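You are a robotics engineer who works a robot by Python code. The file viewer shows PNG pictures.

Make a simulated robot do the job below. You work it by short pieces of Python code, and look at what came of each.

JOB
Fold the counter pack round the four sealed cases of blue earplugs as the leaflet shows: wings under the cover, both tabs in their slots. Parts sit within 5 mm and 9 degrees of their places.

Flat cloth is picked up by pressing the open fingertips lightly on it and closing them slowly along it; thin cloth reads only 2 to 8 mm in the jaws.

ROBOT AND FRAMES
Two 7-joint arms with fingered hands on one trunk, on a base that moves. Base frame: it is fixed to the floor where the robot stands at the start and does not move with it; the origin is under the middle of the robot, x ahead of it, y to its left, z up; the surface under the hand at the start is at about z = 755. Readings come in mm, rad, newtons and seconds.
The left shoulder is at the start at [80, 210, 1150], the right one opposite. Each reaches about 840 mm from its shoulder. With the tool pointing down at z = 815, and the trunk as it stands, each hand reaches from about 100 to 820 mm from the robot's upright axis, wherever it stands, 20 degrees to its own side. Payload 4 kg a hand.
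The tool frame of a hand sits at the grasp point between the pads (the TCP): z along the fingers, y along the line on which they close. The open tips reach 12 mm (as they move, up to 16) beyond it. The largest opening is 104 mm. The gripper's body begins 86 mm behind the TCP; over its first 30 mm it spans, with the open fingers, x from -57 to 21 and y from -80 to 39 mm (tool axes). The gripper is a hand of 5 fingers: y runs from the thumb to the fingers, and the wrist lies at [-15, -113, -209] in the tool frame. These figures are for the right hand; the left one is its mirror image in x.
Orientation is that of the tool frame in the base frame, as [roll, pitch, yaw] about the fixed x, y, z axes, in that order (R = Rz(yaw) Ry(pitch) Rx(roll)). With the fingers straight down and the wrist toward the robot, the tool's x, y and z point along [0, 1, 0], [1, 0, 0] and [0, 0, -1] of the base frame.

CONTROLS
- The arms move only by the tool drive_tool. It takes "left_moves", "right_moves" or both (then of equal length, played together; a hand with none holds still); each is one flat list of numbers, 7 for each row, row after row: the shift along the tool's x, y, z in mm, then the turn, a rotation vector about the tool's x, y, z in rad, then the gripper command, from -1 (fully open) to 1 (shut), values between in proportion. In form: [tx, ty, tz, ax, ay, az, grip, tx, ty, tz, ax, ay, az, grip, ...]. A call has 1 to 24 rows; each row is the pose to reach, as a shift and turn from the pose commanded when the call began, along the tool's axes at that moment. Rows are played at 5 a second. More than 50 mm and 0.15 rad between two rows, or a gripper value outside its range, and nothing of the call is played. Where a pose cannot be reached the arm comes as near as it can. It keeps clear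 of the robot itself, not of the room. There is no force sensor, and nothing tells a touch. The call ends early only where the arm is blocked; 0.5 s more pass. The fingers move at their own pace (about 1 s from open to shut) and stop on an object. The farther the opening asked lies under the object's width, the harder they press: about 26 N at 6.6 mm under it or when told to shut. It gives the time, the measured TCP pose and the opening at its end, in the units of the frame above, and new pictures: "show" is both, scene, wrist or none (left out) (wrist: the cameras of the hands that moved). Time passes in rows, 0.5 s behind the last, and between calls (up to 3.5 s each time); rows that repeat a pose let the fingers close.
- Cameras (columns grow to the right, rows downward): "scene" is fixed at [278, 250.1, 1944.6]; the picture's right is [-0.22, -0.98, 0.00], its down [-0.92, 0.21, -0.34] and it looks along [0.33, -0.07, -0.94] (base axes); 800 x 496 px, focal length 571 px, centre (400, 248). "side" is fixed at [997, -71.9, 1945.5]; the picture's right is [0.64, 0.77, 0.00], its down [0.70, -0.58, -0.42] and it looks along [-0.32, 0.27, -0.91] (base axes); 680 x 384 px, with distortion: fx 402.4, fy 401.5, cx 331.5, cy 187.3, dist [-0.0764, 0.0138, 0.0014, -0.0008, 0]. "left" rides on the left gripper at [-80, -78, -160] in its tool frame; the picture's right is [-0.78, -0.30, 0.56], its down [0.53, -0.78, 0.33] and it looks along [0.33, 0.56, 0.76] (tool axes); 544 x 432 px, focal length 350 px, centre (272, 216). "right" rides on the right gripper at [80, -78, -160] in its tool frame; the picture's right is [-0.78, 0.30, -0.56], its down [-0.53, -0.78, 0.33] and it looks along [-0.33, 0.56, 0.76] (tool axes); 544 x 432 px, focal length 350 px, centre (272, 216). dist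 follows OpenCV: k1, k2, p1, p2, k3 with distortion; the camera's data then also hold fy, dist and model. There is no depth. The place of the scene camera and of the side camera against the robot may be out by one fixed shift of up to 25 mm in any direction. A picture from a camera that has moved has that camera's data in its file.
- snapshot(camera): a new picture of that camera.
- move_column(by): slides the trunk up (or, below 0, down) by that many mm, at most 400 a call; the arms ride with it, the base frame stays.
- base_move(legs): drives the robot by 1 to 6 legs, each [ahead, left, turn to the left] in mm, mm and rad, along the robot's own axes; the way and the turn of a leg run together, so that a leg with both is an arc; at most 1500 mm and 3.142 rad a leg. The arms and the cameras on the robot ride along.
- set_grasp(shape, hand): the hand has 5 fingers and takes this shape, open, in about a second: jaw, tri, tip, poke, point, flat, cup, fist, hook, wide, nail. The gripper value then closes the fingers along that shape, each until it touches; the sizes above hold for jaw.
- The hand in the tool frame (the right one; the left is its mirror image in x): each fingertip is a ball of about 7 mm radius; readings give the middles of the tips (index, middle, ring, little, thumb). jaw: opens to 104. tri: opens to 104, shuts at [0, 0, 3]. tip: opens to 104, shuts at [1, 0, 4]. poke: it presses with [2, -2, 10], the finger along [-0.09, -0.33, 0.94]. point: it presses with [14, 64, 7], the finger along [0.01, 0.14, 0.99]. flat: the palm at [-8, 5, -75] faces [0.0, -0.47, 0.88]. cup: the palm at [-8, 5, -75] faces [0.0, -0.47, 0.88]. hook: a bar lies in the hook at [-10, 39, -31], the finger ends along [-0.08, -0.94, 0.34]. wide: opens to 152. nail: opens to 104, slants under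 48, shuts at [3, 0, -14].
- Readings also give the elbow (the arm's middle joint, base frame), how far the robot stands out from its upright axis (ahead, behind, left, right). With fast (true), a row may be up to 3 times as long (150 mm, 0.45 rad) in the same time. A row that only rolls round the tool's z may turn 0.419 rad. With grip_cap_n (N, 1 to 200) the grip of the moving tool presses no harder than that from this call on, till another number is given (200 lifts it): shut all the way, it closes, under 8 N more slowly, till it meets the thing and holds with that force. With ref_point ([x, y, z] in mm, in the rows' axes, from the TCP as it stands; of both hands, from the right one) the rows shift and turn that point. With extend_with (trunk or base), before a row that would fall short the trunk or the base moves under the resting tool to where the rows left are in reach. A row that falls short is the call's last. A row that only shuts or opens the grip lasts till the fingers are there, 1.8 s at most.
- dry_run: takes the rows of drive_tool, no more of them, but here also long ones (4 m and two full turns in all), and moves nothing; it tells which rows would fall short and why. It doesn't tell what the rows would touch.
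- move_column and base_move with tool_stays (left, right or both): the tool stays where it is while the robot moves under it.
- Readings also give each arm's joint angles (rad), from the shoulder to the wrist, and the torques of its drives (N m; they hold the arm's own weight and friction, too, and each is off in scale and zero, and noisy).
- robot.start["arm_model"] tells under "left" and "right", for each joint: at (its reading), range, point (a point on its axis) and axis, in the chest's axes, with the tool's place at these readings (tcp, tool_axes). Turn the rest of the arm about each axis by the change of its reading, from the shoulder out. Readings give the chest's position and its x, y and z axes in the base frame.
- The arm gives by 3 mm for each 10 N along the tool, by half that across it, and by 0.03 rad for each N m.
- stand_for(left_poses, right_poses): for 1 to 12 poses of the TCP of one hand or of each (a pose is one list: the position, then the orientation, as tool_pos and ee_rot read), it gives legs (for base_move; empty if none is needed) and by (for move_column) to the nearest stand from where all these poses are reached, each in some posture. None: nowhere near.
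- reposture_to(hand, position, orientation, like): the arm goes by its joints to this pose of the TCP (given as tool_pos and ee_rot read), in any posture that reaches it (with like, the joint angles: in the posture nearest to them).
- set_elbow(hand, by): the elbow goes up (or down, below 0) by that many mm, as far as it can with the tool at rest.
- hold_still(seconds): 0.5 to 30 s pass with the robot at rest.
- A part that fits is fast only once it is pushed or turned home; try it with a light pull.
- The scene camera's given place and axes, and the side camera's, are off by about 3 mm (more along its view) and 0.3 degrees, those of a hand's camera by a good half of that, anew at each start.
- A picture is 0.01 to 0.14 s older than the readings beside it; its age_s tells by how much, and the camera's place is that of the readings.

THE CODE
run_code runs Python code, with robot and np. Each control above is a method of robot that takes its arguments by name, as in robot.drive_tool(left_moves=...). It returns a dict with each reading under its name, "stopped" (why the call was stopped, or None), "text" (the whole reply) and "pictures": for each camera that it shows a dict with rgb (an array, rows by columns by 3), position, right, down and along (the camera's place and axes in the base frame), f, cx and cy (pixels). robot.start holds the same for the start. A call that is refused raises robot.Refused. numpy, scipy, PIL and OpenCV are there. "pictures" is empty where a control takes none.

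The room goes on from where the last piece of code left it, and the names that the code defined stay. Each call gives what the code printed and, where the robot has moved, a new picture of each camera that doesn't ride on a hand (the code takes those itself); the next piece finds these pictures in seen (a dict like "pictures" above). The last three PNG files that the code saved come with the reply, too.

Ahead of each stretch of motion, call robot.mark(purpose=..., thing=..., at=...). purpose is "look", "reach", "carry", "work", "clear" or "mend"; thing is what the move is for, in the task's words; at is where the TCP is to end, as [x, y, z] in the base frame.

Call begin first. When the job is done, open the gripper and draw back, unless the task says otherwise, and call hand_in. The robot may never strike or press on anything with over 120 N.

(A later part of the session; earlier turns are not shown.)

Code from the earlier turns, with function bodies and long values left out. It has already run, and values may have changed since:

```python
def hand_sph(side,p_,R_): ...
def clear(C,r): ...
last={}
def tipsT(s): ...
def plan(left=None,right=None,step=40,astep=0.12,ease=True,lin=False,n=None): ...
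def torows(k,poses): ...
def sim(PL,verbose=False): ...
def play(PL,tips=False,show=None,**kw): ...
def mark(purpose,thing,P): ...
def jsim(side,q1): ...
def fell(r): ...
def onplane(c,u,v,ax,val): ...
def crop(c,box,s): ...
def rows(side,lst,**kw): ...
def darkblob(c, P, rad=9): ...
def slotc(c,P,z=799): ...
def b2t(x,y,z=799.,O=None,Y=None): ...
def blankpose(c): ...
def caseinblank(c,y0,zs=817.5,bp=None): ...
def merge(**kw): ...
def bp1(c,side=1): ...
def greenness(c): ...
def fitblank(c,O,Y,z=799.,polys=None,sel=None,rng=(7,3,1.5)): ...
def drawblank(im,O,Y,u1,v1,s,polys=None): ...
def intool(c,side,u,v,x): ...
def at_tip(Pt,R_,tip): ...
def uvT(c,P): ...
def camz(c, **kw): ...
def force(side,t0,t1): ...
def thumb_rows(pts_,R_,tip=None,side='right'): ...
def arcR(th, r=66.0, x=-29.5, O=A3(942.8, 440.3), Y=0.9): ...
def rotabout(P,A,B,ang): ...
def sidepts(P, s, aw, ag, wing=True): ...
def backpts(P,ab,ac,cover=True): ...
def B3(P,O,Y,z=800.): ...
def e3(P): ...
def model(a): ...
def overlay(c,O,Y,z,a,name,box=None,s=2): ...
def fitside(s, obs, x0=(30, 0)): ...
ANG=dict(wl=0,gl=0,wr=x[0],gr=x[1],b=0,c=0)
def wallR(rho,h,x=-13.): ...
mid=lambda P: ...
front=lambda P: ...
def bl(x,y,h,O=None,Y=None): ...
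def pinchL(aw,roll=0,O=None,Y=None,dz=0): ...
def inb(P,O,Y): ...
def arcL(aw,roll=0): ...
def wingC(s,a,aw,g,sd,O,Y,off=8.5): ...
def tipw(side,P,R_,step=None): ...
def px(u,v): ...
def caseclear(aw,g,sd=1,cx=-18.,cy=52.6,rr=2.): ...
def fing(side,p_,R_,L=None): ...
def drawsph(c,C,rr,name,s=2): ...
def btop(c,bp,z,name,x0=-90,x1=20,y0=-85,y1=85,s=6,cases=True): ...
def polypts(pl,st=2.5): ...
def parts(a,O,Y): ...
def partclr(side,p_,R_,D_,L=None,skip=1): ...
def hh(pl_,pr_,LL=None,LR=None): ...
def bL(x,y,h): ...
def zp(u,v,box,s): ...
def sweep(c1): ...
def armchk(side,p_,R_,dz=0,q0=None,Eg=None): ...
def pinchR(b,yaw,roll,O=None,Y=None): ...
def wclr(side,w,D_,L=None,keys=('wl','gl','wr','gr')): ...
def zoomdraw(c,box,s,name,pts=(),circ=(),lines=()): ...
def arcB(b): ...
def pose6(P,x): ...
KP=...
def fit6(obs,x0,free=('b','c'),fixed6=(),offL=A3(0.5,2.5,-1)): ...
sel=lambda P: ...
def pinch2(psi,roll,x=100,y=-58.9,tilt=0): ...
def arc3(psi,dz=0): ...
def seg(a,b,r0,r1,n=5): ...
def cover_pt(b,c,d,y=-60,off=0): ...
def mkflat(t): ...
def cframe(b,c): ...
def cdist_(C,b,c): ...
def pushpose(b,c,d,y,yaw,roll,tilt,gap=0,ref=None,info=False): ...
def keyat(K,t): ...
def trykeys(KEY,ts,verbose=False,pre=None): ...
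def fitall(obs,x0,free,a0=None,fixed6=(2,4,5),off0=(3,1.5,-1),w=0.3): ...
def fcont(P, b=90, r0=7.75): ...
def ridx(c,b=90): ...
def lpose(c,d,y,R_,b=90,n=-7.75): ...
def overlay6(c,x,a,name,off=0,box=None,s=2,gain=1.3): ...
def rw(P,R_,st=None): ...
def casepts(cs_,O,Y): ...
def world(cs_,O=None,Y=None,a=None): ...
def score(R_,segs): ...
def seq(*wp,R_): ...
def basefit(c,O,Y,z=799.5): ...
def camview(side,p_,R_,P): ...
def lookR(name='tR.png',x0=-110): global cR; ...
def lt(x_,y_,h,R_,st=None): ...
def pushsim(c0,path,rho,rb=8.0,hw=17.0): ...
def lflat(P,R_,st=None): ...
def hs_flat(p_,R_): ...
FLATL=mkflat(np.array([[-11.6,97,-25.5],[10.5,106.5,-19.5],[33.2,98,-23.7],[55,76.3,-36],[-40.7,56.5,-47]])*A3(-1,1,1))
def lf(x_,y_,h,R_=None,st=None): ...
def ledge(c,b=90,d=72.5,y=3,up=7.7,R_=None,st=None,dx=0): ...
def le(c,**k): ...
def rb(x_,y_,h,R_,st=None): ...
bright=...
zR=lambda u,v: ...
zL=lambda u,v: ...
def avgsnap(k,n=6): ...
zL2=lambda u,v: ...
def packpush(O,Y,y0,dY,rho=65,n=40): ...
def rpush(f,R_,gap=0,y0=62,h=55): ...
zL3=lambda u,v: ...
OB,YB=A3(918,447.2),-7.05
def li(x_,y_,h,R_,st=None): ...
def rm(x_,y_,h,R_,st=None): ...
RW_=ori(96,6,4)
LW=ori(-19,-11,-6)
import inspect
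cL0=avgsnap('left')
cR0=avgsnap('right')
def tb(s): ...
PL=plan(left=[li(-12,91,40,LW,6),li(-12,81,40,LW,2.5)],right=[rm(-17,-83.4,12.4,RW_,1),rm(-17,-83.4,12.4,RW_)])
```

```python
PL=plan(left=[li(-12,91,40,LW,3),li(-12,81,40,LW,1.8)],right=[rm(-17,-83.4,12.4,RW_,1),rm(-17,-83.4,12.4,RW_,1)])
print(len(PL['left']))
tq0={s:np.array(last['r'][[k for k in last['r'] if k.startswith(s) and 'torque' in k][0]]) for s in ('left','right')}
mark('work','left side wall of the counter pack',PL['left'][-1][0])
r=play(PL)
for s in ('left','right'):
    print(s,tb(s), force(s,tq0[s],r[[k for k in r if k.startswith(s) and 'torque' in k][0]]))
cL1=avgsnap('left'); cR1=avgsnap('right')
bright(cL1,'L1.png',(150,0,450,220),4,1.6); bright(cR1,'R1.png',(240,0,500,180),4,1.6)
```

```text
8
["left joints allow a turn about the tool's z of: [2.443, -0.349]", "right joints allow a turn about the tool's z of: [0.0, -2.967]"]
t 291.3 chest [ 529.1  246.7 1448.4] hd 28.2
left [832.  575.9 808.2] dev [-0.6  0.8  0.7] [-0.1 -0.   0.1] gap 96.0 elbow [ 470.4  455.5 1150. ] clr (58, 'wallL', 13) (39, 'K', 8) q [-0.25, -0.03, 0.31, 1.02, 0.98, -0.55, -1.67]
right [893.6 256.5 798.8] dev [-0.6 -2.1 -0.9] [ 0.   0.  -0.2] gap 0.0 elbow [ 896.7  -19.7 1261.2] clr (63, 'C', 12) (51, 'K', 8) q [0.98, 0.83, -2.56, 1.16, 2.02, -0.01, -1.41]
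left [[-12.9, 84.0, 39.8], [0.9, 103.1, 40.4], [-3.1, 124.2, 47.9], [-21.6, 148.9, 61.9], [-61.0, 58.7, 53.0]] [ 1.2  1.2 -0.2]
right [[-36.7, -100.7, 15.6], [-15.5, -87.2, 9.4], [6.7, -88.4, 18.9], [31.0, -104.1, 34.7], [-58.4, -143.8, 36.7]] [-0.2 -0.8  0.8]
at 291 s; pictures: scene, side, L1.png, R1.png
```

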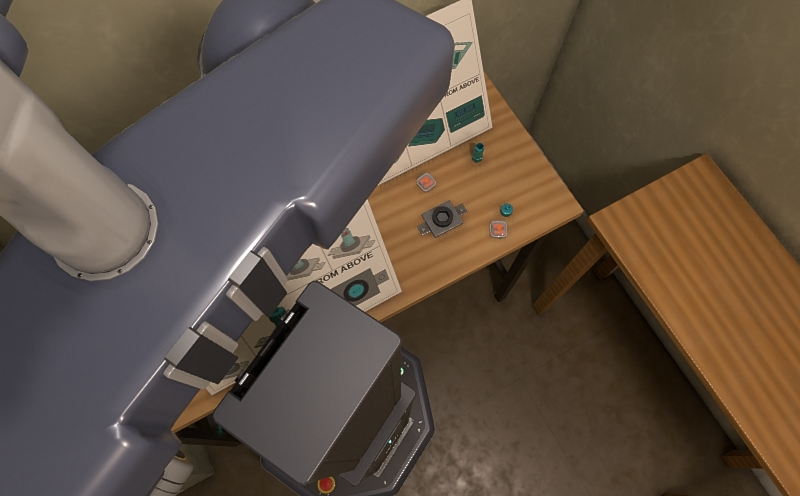

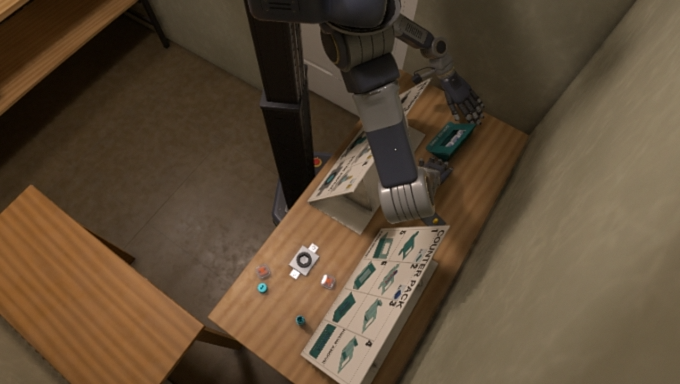

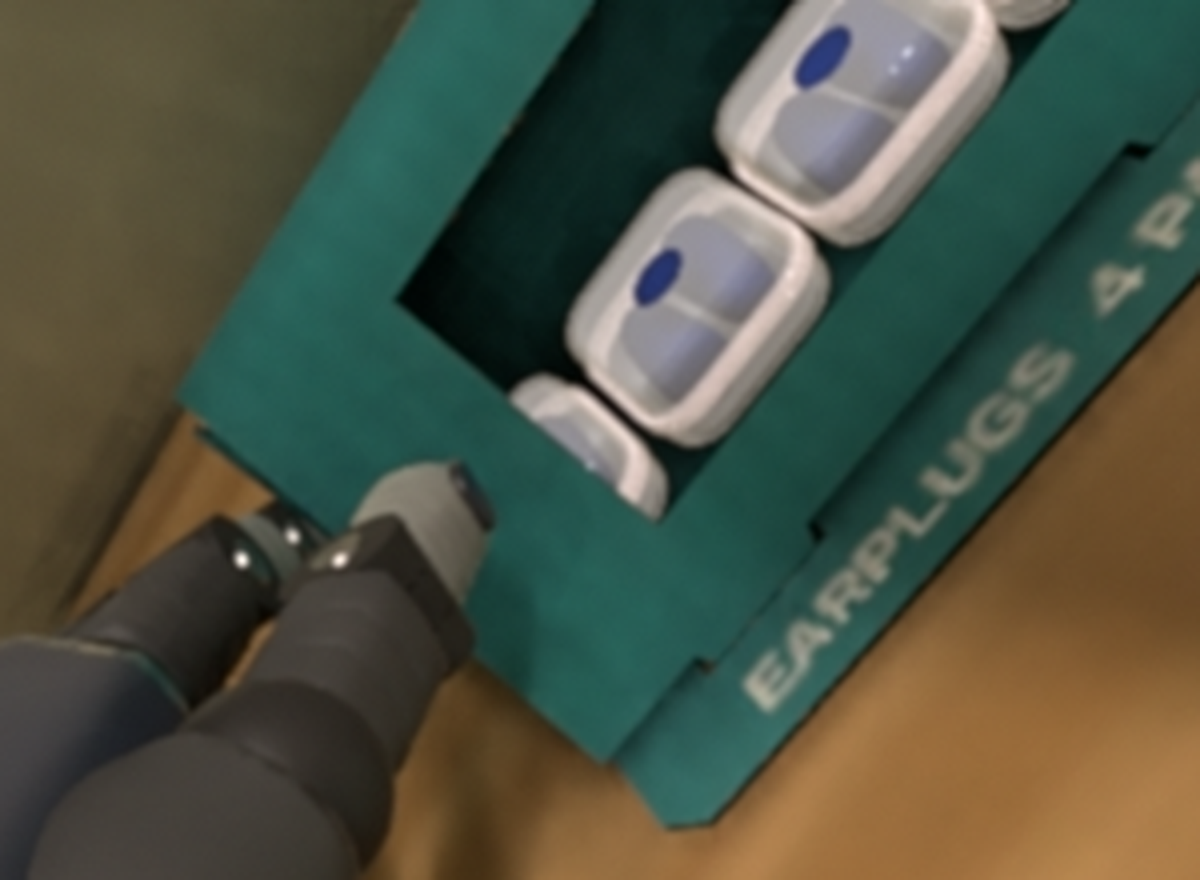

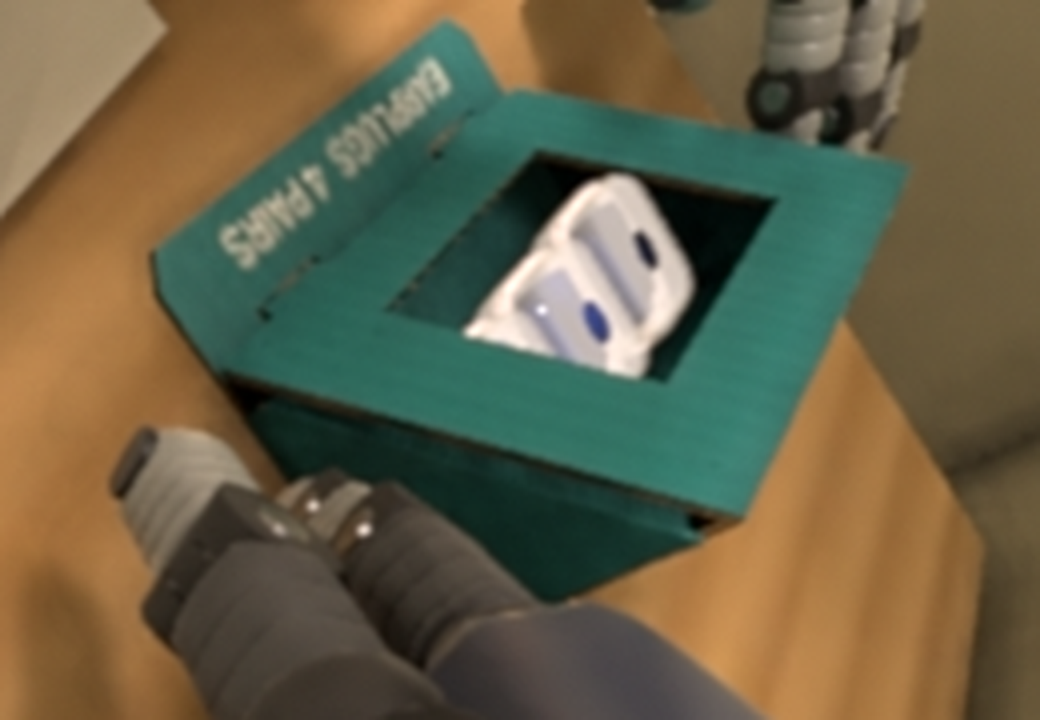

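```python
def Q(box,s,x,y): return (box[0]+x/s-0.5,box[1]+y/s-0.5)
for k in ('hL','hR','ltop','rtop','wfL','wnL','wfR','wnR','cL','cR','bFL1','bFL2','bFR1','bFR2'): print(k,np.round(KP[k](ANG),1))
bL=(150,0); bR=(240,0)
obs=[('L',cL1,k,Q(bL,4,*v)) for k,v in dict(hL=(180,400),ltop=(197,431),cL=(605,765)).items()]+[('R',cR1,k,Q(bR,4,*v)) for k,v in dict(hR=(742,517),hL=(908,163),rtop=(703,538),cR=(222,370),cL=(518,90)).items()]
x,a,o,res=fitall(obs,[OB[0],OB[1],800,YB,0,0],['wl','wr','b','c'],off0=(4,2,-1)); print(x,a,o,res)
overlay6(cL1,x,a,'L1o.png',o,(150,0,450,220),4,1.6); overlay6(cR1,x,a,'R1o.png',0,(240,0,500,180),4,1.6)
```

```text
hL [ 0.  74.6  0. ]
hR [  0.  -74.6   0. ]
ltop [-1.3 87.4 57. ]
rtop [ -1.3 -78.7  58.3]
wfL [-51.9  43.2  12.7]
wnL [-15.6  43.2  48.4]
wfR [-51.9 -43.2  12.7]
wnR [-15.6 -43.2  48.4]
cL [-63.3  74.6   1.5]
cR [-63.3 -74.6   1.5]
bFL1 [-85.2  68.5   0. ]
bFL2 [-79.   74.6   0. ]
bFR1 [-85.2 -68.5   0. ]
bFR2 [-79.  -74.6   0. ]
[995.6 586.3 800.  -15.7   0.    0. ] {'wl': 48.8, 'gl': 95, 'wr': 10.9, 'gr': 89, 'b': 189.9, 'c': 63.6} [  45.  -130.1    1.1] [16.5 47.   0.1  9.4 38.4  1.7 20.2 36. ]
at 291 s; pictures: L1o.png, R1o.png
```

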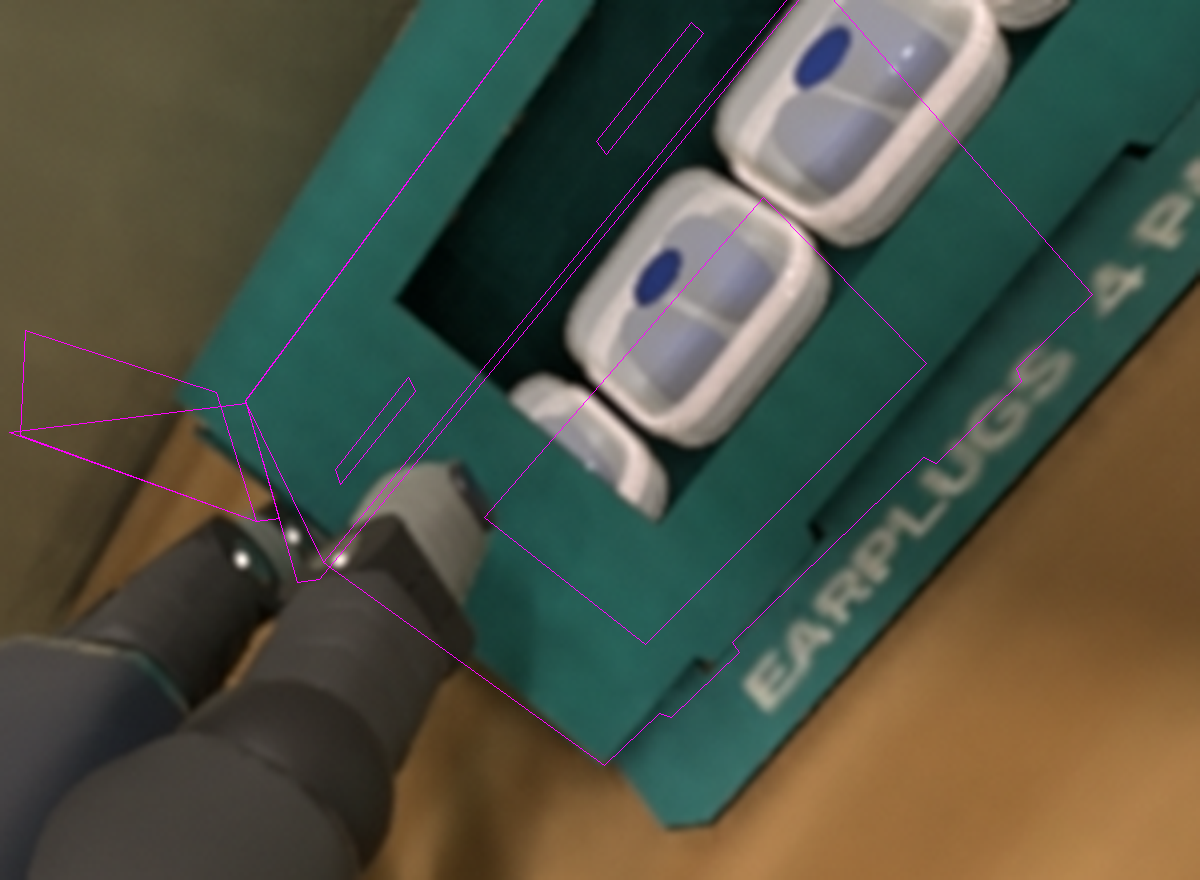

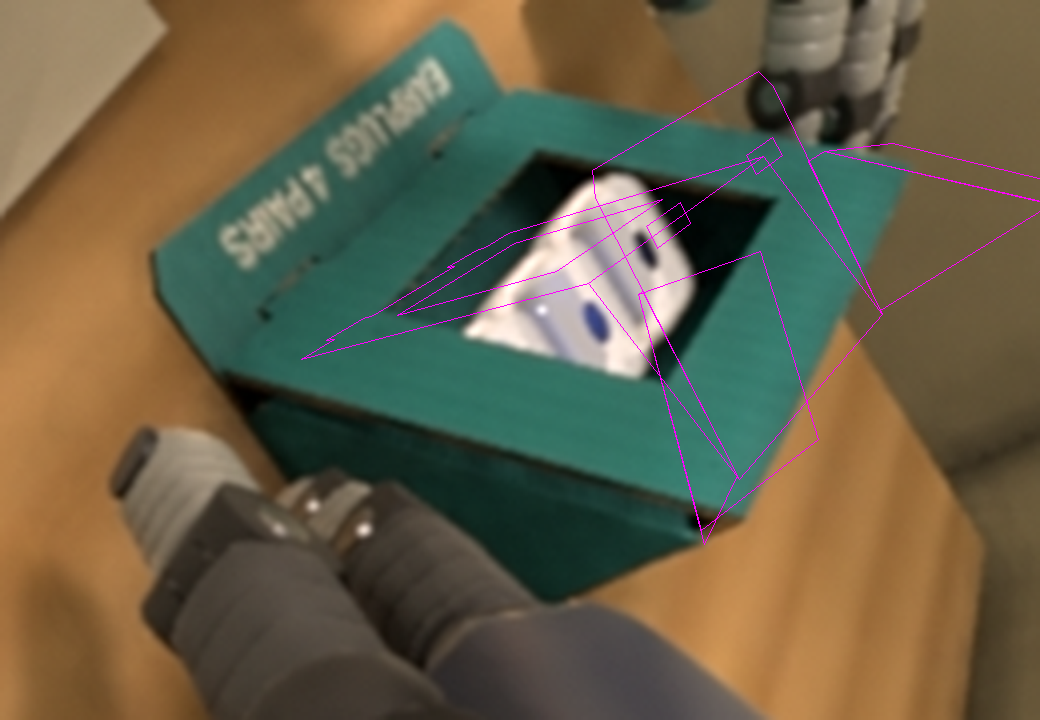

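```python
obsL=[('L',cL1,k,Q(bL,4,*v)) for k,v in dict(tL=(180,400),ltop=(197,431),cL=(605,765),wnL=(399,298),wfL=(655,522),bFL1=(715,822),bFL2=(668,828)).items()]
obsR=[('R',cR1,k,Q(bR,4,*v)) for k,v in dict(tR=(742,517),tL=(908,163),rtop=(703,538),cR=(222,370),cL=(518,90),wnR=(665,381),wnL=(776,200),wfL=(535,150),wfR=(385,310)).items()]
x,a,o,res=fitall(obsL+obsR,[OB[0],OB[1],800,YB,0,0],['wl','wr','b','c'],off0=(4,2,-1)); print(x,a,o,res)
overlay6(cL1,x,a,'L1o.png',o,(150,0,450,220),4,1.6); overlay6(cR1,x,a,'R1o.png',0,(240,0,500,180),4,1.6)
```

```text
[917.9 447.9 800.   -6.9   0.    0. ] {'wl': 86.8, 'gl': 95, 'wr': 85.3, 'gr': 89, 'b': 89.4, 'c': 134.9} [ 2.6  0.6 -0.2] [2.  0.2 1.8 1.7 2.  0.6 0.8 1.4 0.9 0.6 1.1 1.5 1.7 0.4 0.6 1.2]
at 291 s; pictures: L1o.png, R1o.png
```

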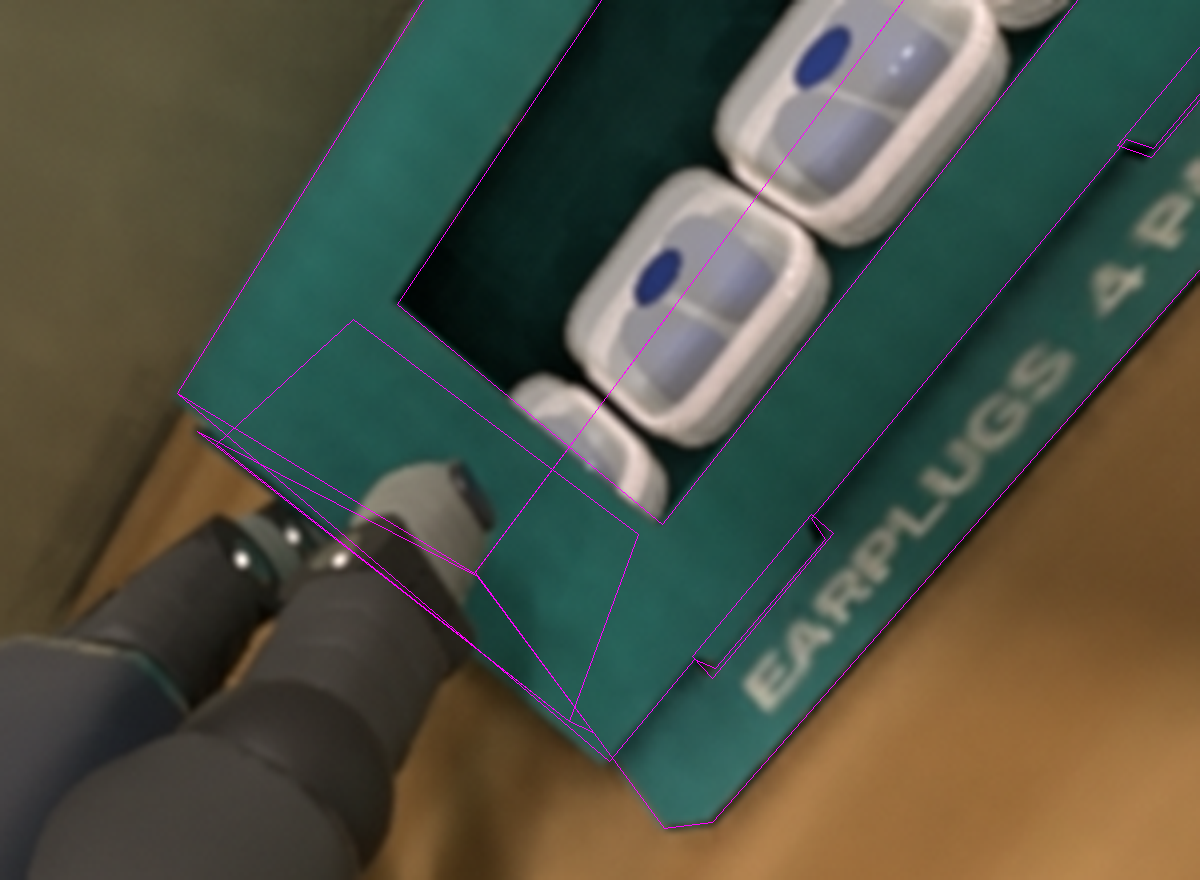

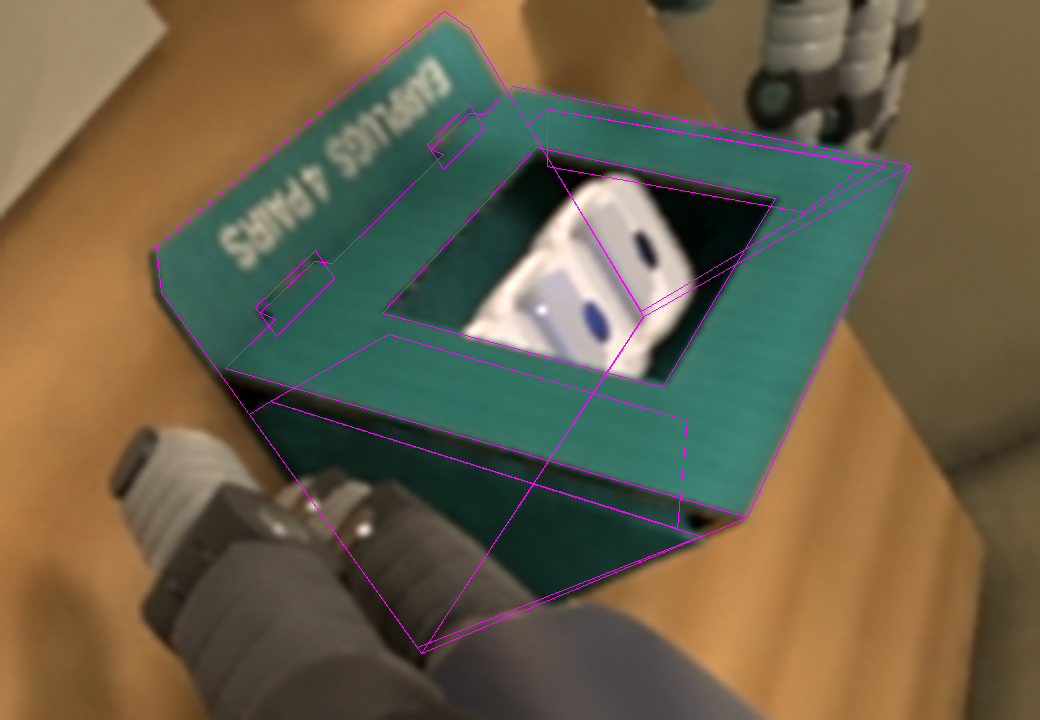

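```python
PL=plan(left=[li(-12,76,39,LW,1.5)])
print(len(PL['left']))
d=robot.dry_run(left_moves=torows('left',PL['left']))['text']; print(d[:60]); sim(PL)
if d.startswith('every'):
    mark('work','left side wall of the counter pack',PL['left'][-1][0])
    r=play(PL)
    for s in ('left','right'):
        print(s,tb(s), force(s,tq0[s],r[[k for k in r if k.startswith(s) and 'torque' in k][0]]))
    cL2=avgsnap('left'); cR2=avgsnap('right')
    overlay6(cL2,x,a,'L2o.png',o,(150,0,450,220),4,1.6); overlay6(cR2,x,a,'R2o.png',0,(240,0,500,180),4,1.6)
```

```text
4
every row is in reach
left fingertips at the last pose, as n
sim left 4 rows arm (59, 'wallL', 13, 0) hand (33, 'K', 8, 3) err 0.0 elbow [ 471.5  456.3 1149.4] [-0.26, -0.03, 0.3, 1.02, 0.97, -0.54, -1.66]
["left joints allow a turn about the tool's z of: [2.618, -0.349]"]
t 292.6 chest [ 529.1  246.7 1448.4] hd 28.2
left [831.5 570.6 805.3] dev [-0.6  0.5 -1.2] [-0.3 -0.2  0.4] gap 0.0 elbow [ 466.8  457.4 1148.4] clr (63, 'wallL', 13) (33, 'K', 8) q [-0.26, -0.04, 0.3, 1.02, 0.99, -0.54, -1.66]
left [[-11.7, 77.1, 39.9], [1.0, 98.3, 37.9], [-3.1, 119.5, 45.4], [-21.8, 144.1, 59.2], [-60.8, 53.7, 50.4]] [ 1.3  2.2 -0.2]
right [[-37.8, -98.6, 16.6], [-17.9, -82.8, 14.1], [5.6, -86.3, 19.9], [29.9, -102.0, 35.7], [-59.5, -141.7, 37.7]] [-0.2 -2.3 -0.1]
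at 293 s; pictures: scene, side, L2o.png, R2o.png
```

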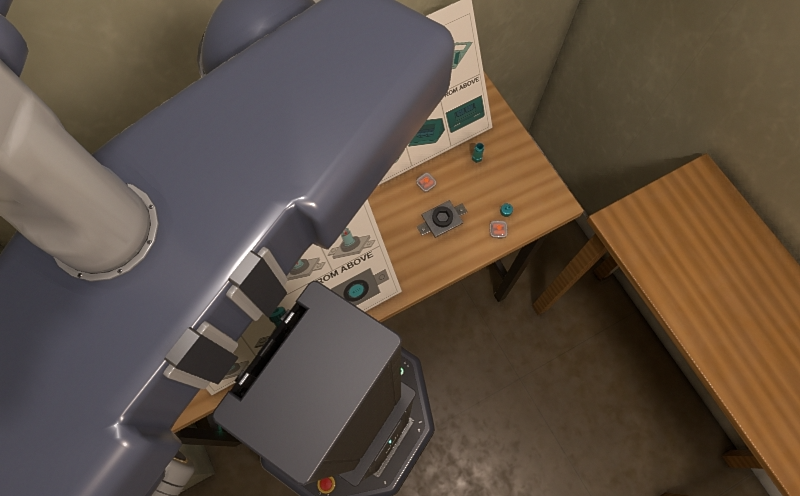

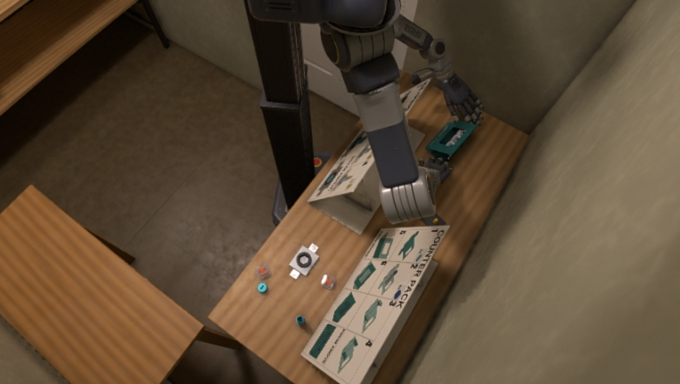

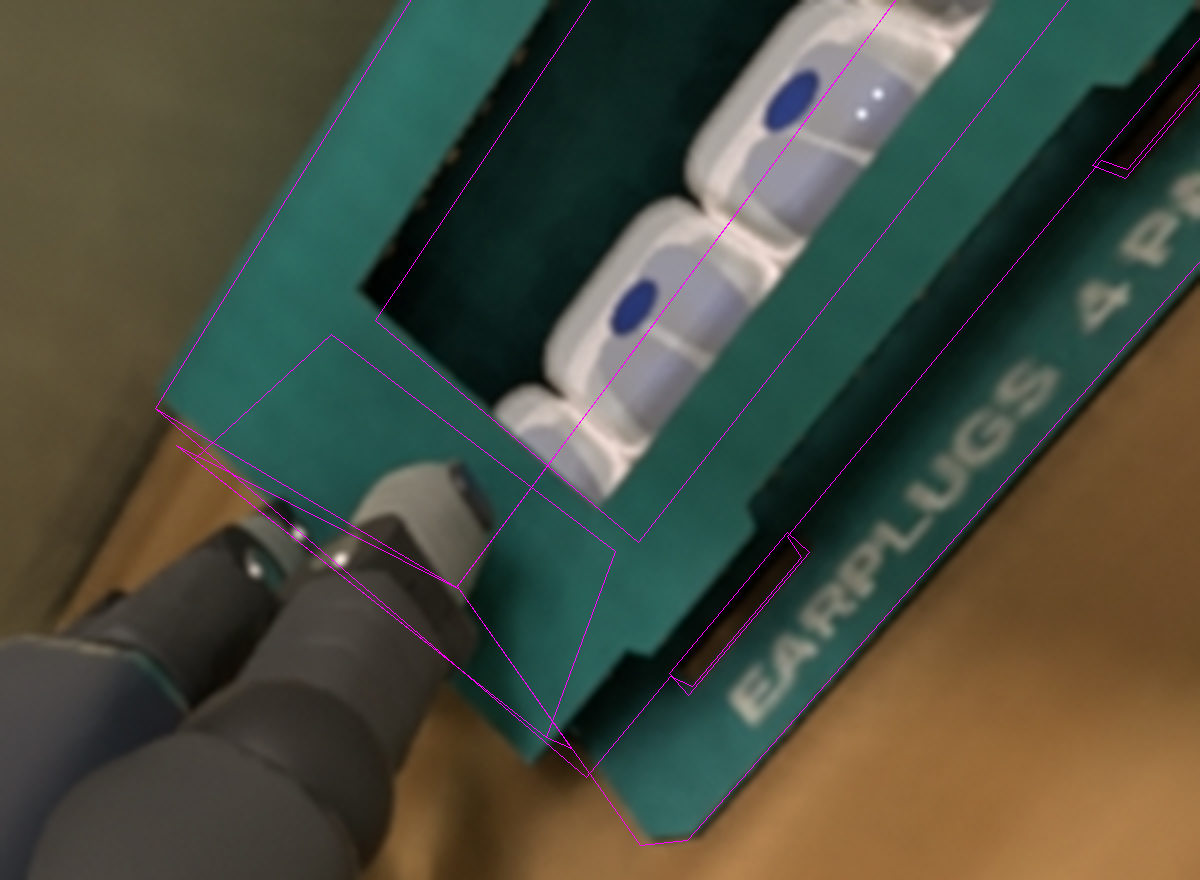

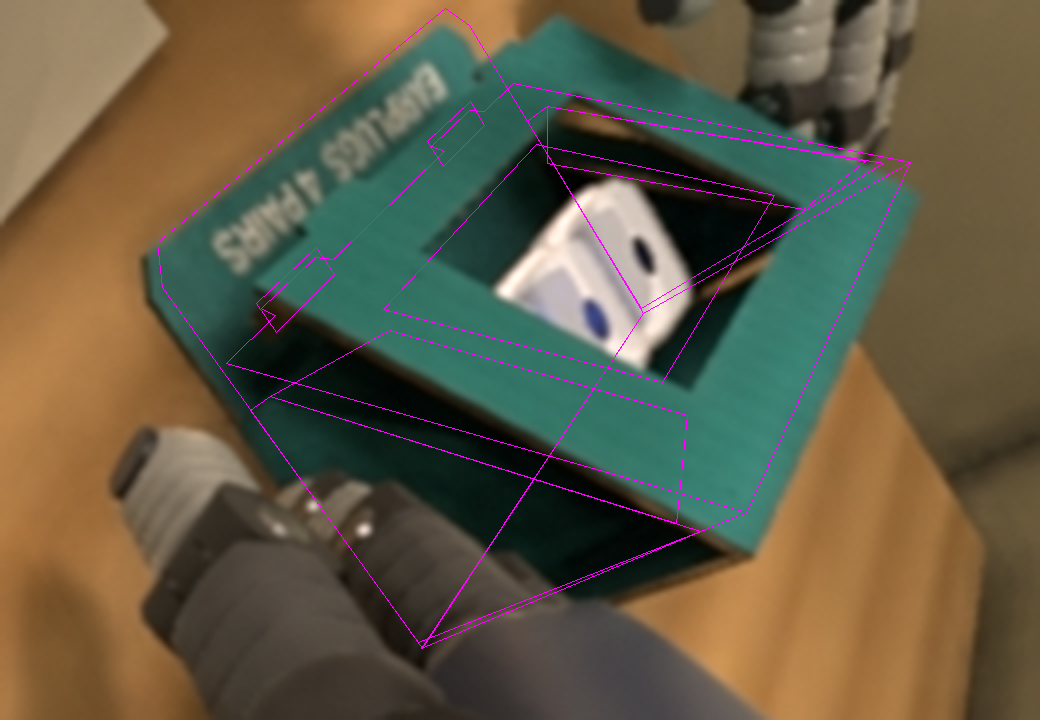

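```python
import linecache
cL2=avgsnap('left'); cR2=avgsnap('right')
bright(cL2,'L2.png',(150,0,450,220),4,2.0); bright(cR2,'R2.png',(240,0,500,180),4,2.0)
ks=[k for k in linecache.cache if k.startswith('code')]; print(len(ks),ks[-5:])
ks=sorted(ks,key=lambda s:int(s[4:]))
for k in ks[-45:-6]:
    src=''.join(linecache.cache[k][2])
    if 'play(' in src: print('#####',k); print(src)
```

```text
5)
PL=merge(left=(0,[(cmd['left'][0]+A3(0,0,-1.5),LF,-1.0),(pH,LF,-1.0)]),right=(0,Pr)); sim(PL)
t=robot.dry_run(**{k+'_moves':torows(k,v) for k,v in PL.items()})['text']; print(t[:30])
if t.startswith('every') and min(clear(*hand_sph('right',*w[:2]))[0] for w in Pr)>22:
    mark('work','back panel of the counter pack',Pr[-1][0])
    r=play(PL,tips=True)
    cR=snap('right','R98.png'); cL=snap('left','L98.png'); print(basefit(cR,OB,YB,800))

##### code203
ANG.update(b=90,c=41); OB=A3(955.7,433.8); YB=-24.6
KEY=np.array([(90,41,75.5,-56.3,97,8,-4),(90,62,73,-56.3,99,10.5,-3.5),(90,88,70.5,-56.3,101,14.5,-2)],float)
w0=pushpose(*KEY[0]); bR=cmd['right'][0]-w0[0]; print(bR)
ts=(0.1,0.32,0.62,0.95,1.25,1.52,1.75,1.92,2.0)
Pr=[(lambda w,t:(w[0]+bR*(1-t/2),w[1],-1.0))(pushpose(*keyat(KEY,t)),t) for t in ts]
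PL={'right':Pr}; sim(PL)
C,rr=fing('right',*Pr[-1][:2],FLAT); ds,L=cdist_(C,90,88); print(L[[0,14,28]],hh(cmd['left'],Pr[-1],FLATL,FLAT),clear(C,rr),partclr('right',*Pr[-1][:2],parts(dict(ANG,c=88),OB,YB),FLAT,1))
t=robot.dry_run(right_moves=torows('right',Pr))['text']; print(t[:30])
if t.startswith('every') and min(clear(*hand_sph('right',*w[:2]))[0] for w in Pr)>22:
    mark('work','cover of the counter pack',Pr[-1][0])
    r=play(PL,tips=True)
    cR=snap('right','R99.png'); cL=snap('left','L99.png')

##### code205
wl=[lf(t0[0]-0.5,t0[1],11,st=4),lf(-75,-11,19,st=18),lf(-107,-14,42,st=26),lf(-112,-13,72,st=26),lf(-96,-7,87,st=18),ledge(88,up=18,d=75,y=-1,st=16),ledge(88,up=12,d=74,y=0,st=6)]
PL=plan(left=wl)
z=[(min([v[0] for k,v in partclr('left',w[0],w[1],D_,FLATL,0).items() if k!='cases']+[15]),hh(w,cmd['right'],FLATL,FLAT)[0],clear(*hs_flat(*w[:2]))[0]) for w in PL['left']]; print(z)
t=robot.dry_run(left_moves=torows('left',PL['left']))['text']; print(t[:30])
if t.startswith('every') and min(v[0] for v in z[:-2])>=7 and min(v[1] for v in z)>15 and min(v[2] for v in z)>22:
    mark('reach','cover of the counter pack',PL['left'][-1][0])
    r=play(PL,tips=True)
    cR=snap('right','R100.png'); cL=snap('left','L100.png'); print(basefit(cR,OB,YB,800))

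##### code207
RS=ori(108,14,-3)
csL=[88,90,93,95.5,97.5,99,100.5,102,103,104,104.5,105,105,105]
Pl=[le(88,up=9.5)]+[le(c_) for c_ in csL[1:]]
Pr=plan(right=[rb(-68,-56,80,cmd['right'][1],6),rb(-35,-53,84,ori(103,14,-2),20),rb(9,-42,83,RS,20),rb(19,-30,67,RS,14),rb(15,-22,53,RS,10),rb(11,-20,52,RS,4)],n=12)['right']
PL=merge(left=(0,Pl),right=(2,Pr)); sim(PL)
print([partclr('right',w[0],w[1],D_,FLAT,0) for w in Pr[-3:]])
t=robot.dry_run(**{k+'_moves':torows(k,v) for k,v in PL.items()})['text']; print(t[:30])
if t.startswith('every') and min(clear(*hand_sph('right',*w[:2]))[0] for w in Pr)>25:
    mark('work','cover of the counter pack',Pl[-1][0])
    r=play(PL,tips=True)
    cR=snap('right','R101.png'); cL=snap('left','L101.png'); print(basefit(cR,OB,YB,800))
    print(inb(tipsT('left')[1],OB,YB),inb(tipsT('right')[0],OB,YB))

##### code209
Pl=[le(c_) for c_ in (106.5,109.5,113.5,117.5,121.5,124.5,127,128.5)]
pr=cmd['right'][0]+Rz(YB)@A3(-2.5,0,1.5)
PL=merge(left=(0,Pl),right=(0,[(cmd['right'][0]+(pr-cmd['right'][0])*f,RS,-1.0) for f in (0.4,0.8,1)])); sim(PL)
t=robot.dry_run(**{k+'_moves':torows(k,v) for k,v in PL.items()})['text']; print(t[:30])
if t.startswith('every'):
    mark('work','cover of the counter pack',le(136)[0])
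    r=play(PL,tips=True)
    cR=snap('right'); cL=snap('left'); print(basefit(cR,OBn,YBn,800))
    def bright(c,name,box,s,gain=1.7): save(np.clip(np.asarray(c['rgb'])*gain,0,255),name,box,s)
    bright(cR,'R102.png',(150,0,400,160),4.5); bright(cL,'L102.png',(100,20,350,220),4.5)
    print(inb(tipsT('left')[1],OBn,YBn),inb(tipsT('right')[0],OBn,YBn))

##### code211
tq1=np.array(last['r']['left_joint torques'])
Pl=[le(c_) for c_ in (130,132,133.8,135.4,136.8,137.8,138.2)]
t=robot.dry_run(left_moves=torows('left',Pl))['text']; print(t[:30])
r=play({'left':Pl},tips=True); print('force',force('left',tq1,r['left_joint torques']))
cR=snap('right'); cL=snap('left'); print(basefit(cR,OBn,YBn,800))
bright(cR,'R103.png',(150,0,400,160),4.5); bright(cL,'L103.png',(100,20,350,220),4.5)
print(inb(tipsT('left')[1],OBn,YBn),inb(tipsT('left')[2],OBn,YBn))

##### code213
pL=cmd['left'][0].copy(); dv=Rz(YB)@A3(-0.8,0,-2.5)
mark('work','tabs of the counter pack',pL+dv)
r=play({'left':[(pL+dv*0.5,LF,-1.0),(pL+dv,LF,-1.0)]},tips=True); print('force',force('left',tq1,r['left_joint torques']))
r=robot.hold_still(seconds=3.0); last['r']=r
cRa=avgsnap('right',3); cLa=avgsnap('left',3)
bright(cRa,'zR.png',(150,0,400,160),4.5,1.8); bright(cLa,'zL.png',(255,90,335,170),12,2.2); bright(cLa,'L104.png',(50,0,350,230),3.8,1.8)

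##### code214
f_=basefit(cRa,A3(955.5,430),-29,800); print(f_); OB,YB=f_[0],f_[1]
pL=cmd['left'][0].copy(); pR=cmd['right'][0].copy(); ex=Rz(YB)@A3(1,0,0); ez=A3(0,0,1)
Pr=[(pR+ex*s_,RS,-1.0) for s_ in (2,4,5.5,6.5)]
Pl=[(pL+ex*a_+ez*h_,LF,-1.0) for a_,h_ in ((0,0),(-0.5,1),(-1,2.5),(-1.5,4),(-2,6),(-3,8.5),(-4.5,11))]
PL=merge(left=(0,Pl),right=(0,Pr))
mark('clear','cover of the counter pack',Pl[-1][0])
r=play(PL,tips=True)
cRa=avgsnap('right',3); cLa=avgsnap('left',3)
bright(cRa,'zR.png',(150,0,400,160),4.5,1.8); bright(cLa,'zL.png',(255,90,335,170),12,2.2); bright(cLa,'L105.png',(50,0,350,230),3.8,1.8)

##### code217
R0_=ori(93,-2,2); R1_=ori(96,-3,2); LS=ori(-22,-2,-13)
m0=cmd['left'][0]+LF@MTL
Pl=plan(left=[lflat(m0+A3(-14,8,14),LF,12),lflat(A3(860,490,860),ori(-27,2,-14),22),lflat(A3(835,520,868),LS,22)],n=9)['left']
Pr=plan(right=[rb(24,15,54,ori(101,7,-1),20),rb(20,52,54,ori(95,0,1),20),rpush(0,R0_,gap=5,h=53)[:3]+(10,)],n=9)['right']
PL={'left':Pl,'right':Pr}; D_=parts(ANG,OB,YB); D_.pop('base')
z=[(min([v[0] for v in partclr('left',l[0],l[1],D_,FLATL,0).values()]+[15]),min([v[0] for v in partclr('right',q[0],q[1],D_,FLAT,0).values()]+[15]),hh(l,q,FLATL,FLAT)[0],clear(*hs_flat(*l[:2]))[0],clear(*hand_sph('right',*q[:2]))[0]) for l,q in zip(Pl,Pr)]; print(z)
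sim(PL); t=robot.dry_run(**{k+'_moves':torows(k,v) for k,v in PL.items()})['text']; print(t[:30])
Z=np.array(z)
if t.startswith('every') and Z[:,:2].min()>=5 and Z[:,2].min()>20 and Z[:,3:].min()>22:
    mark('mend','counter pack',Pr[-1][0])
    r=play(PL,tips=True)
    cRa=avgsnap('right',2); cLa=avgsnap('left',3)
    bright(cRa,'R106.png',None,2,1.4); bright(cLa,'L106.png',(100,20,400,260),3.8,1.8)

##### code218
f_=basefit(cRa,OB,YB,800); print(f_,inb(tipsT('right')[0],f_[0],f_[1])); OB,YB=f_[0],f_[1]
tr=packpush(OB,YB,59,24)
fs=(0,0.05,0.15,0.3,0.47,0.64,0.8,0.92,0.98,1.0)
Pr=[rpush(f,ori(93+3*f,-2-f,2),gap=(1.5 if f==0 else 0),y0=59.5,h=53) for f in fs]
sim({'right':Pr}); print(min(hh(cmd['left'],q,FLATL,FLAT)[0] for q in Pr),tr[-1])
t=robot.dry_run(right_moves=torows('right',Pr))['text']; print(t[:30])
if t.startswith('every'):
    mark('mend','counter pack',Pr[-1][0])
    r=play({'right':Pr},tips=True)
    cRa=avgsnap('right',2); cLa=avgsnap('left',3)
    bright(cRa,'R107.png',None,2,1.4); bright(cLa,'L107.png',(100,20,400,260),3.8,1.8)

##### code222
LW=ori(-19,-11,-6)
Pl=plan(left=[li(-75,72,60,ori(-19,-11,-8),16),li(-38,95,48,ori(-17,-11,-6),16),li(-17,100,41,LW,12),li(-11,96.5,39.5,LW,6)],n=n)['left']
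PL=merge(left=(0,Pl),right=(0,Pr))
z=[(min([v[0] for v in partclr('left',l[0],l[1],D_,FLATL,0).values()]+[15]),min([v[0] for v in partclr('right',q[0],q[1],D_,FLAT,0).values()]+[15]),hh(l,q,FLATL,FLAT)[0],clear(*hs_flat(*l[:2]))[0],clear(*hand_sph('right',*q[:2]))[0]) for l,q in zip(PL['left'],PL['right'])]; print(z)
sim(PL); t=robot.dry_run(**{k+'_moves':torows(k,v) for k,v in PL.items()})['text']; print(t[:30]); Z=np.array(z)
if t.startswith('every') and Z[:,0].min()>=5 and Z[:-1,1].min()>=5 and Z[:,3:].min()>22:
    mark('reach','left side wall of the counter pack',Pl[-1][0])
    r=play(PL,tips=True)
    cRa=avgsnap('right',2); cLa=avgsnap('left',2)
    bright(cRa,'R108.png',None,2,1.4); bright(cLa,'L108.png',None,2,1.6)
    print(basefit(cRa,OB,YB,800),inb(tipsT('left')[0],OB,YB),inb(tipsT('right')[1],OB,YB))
at 293 s; pictures: L2.png, R2.png
```

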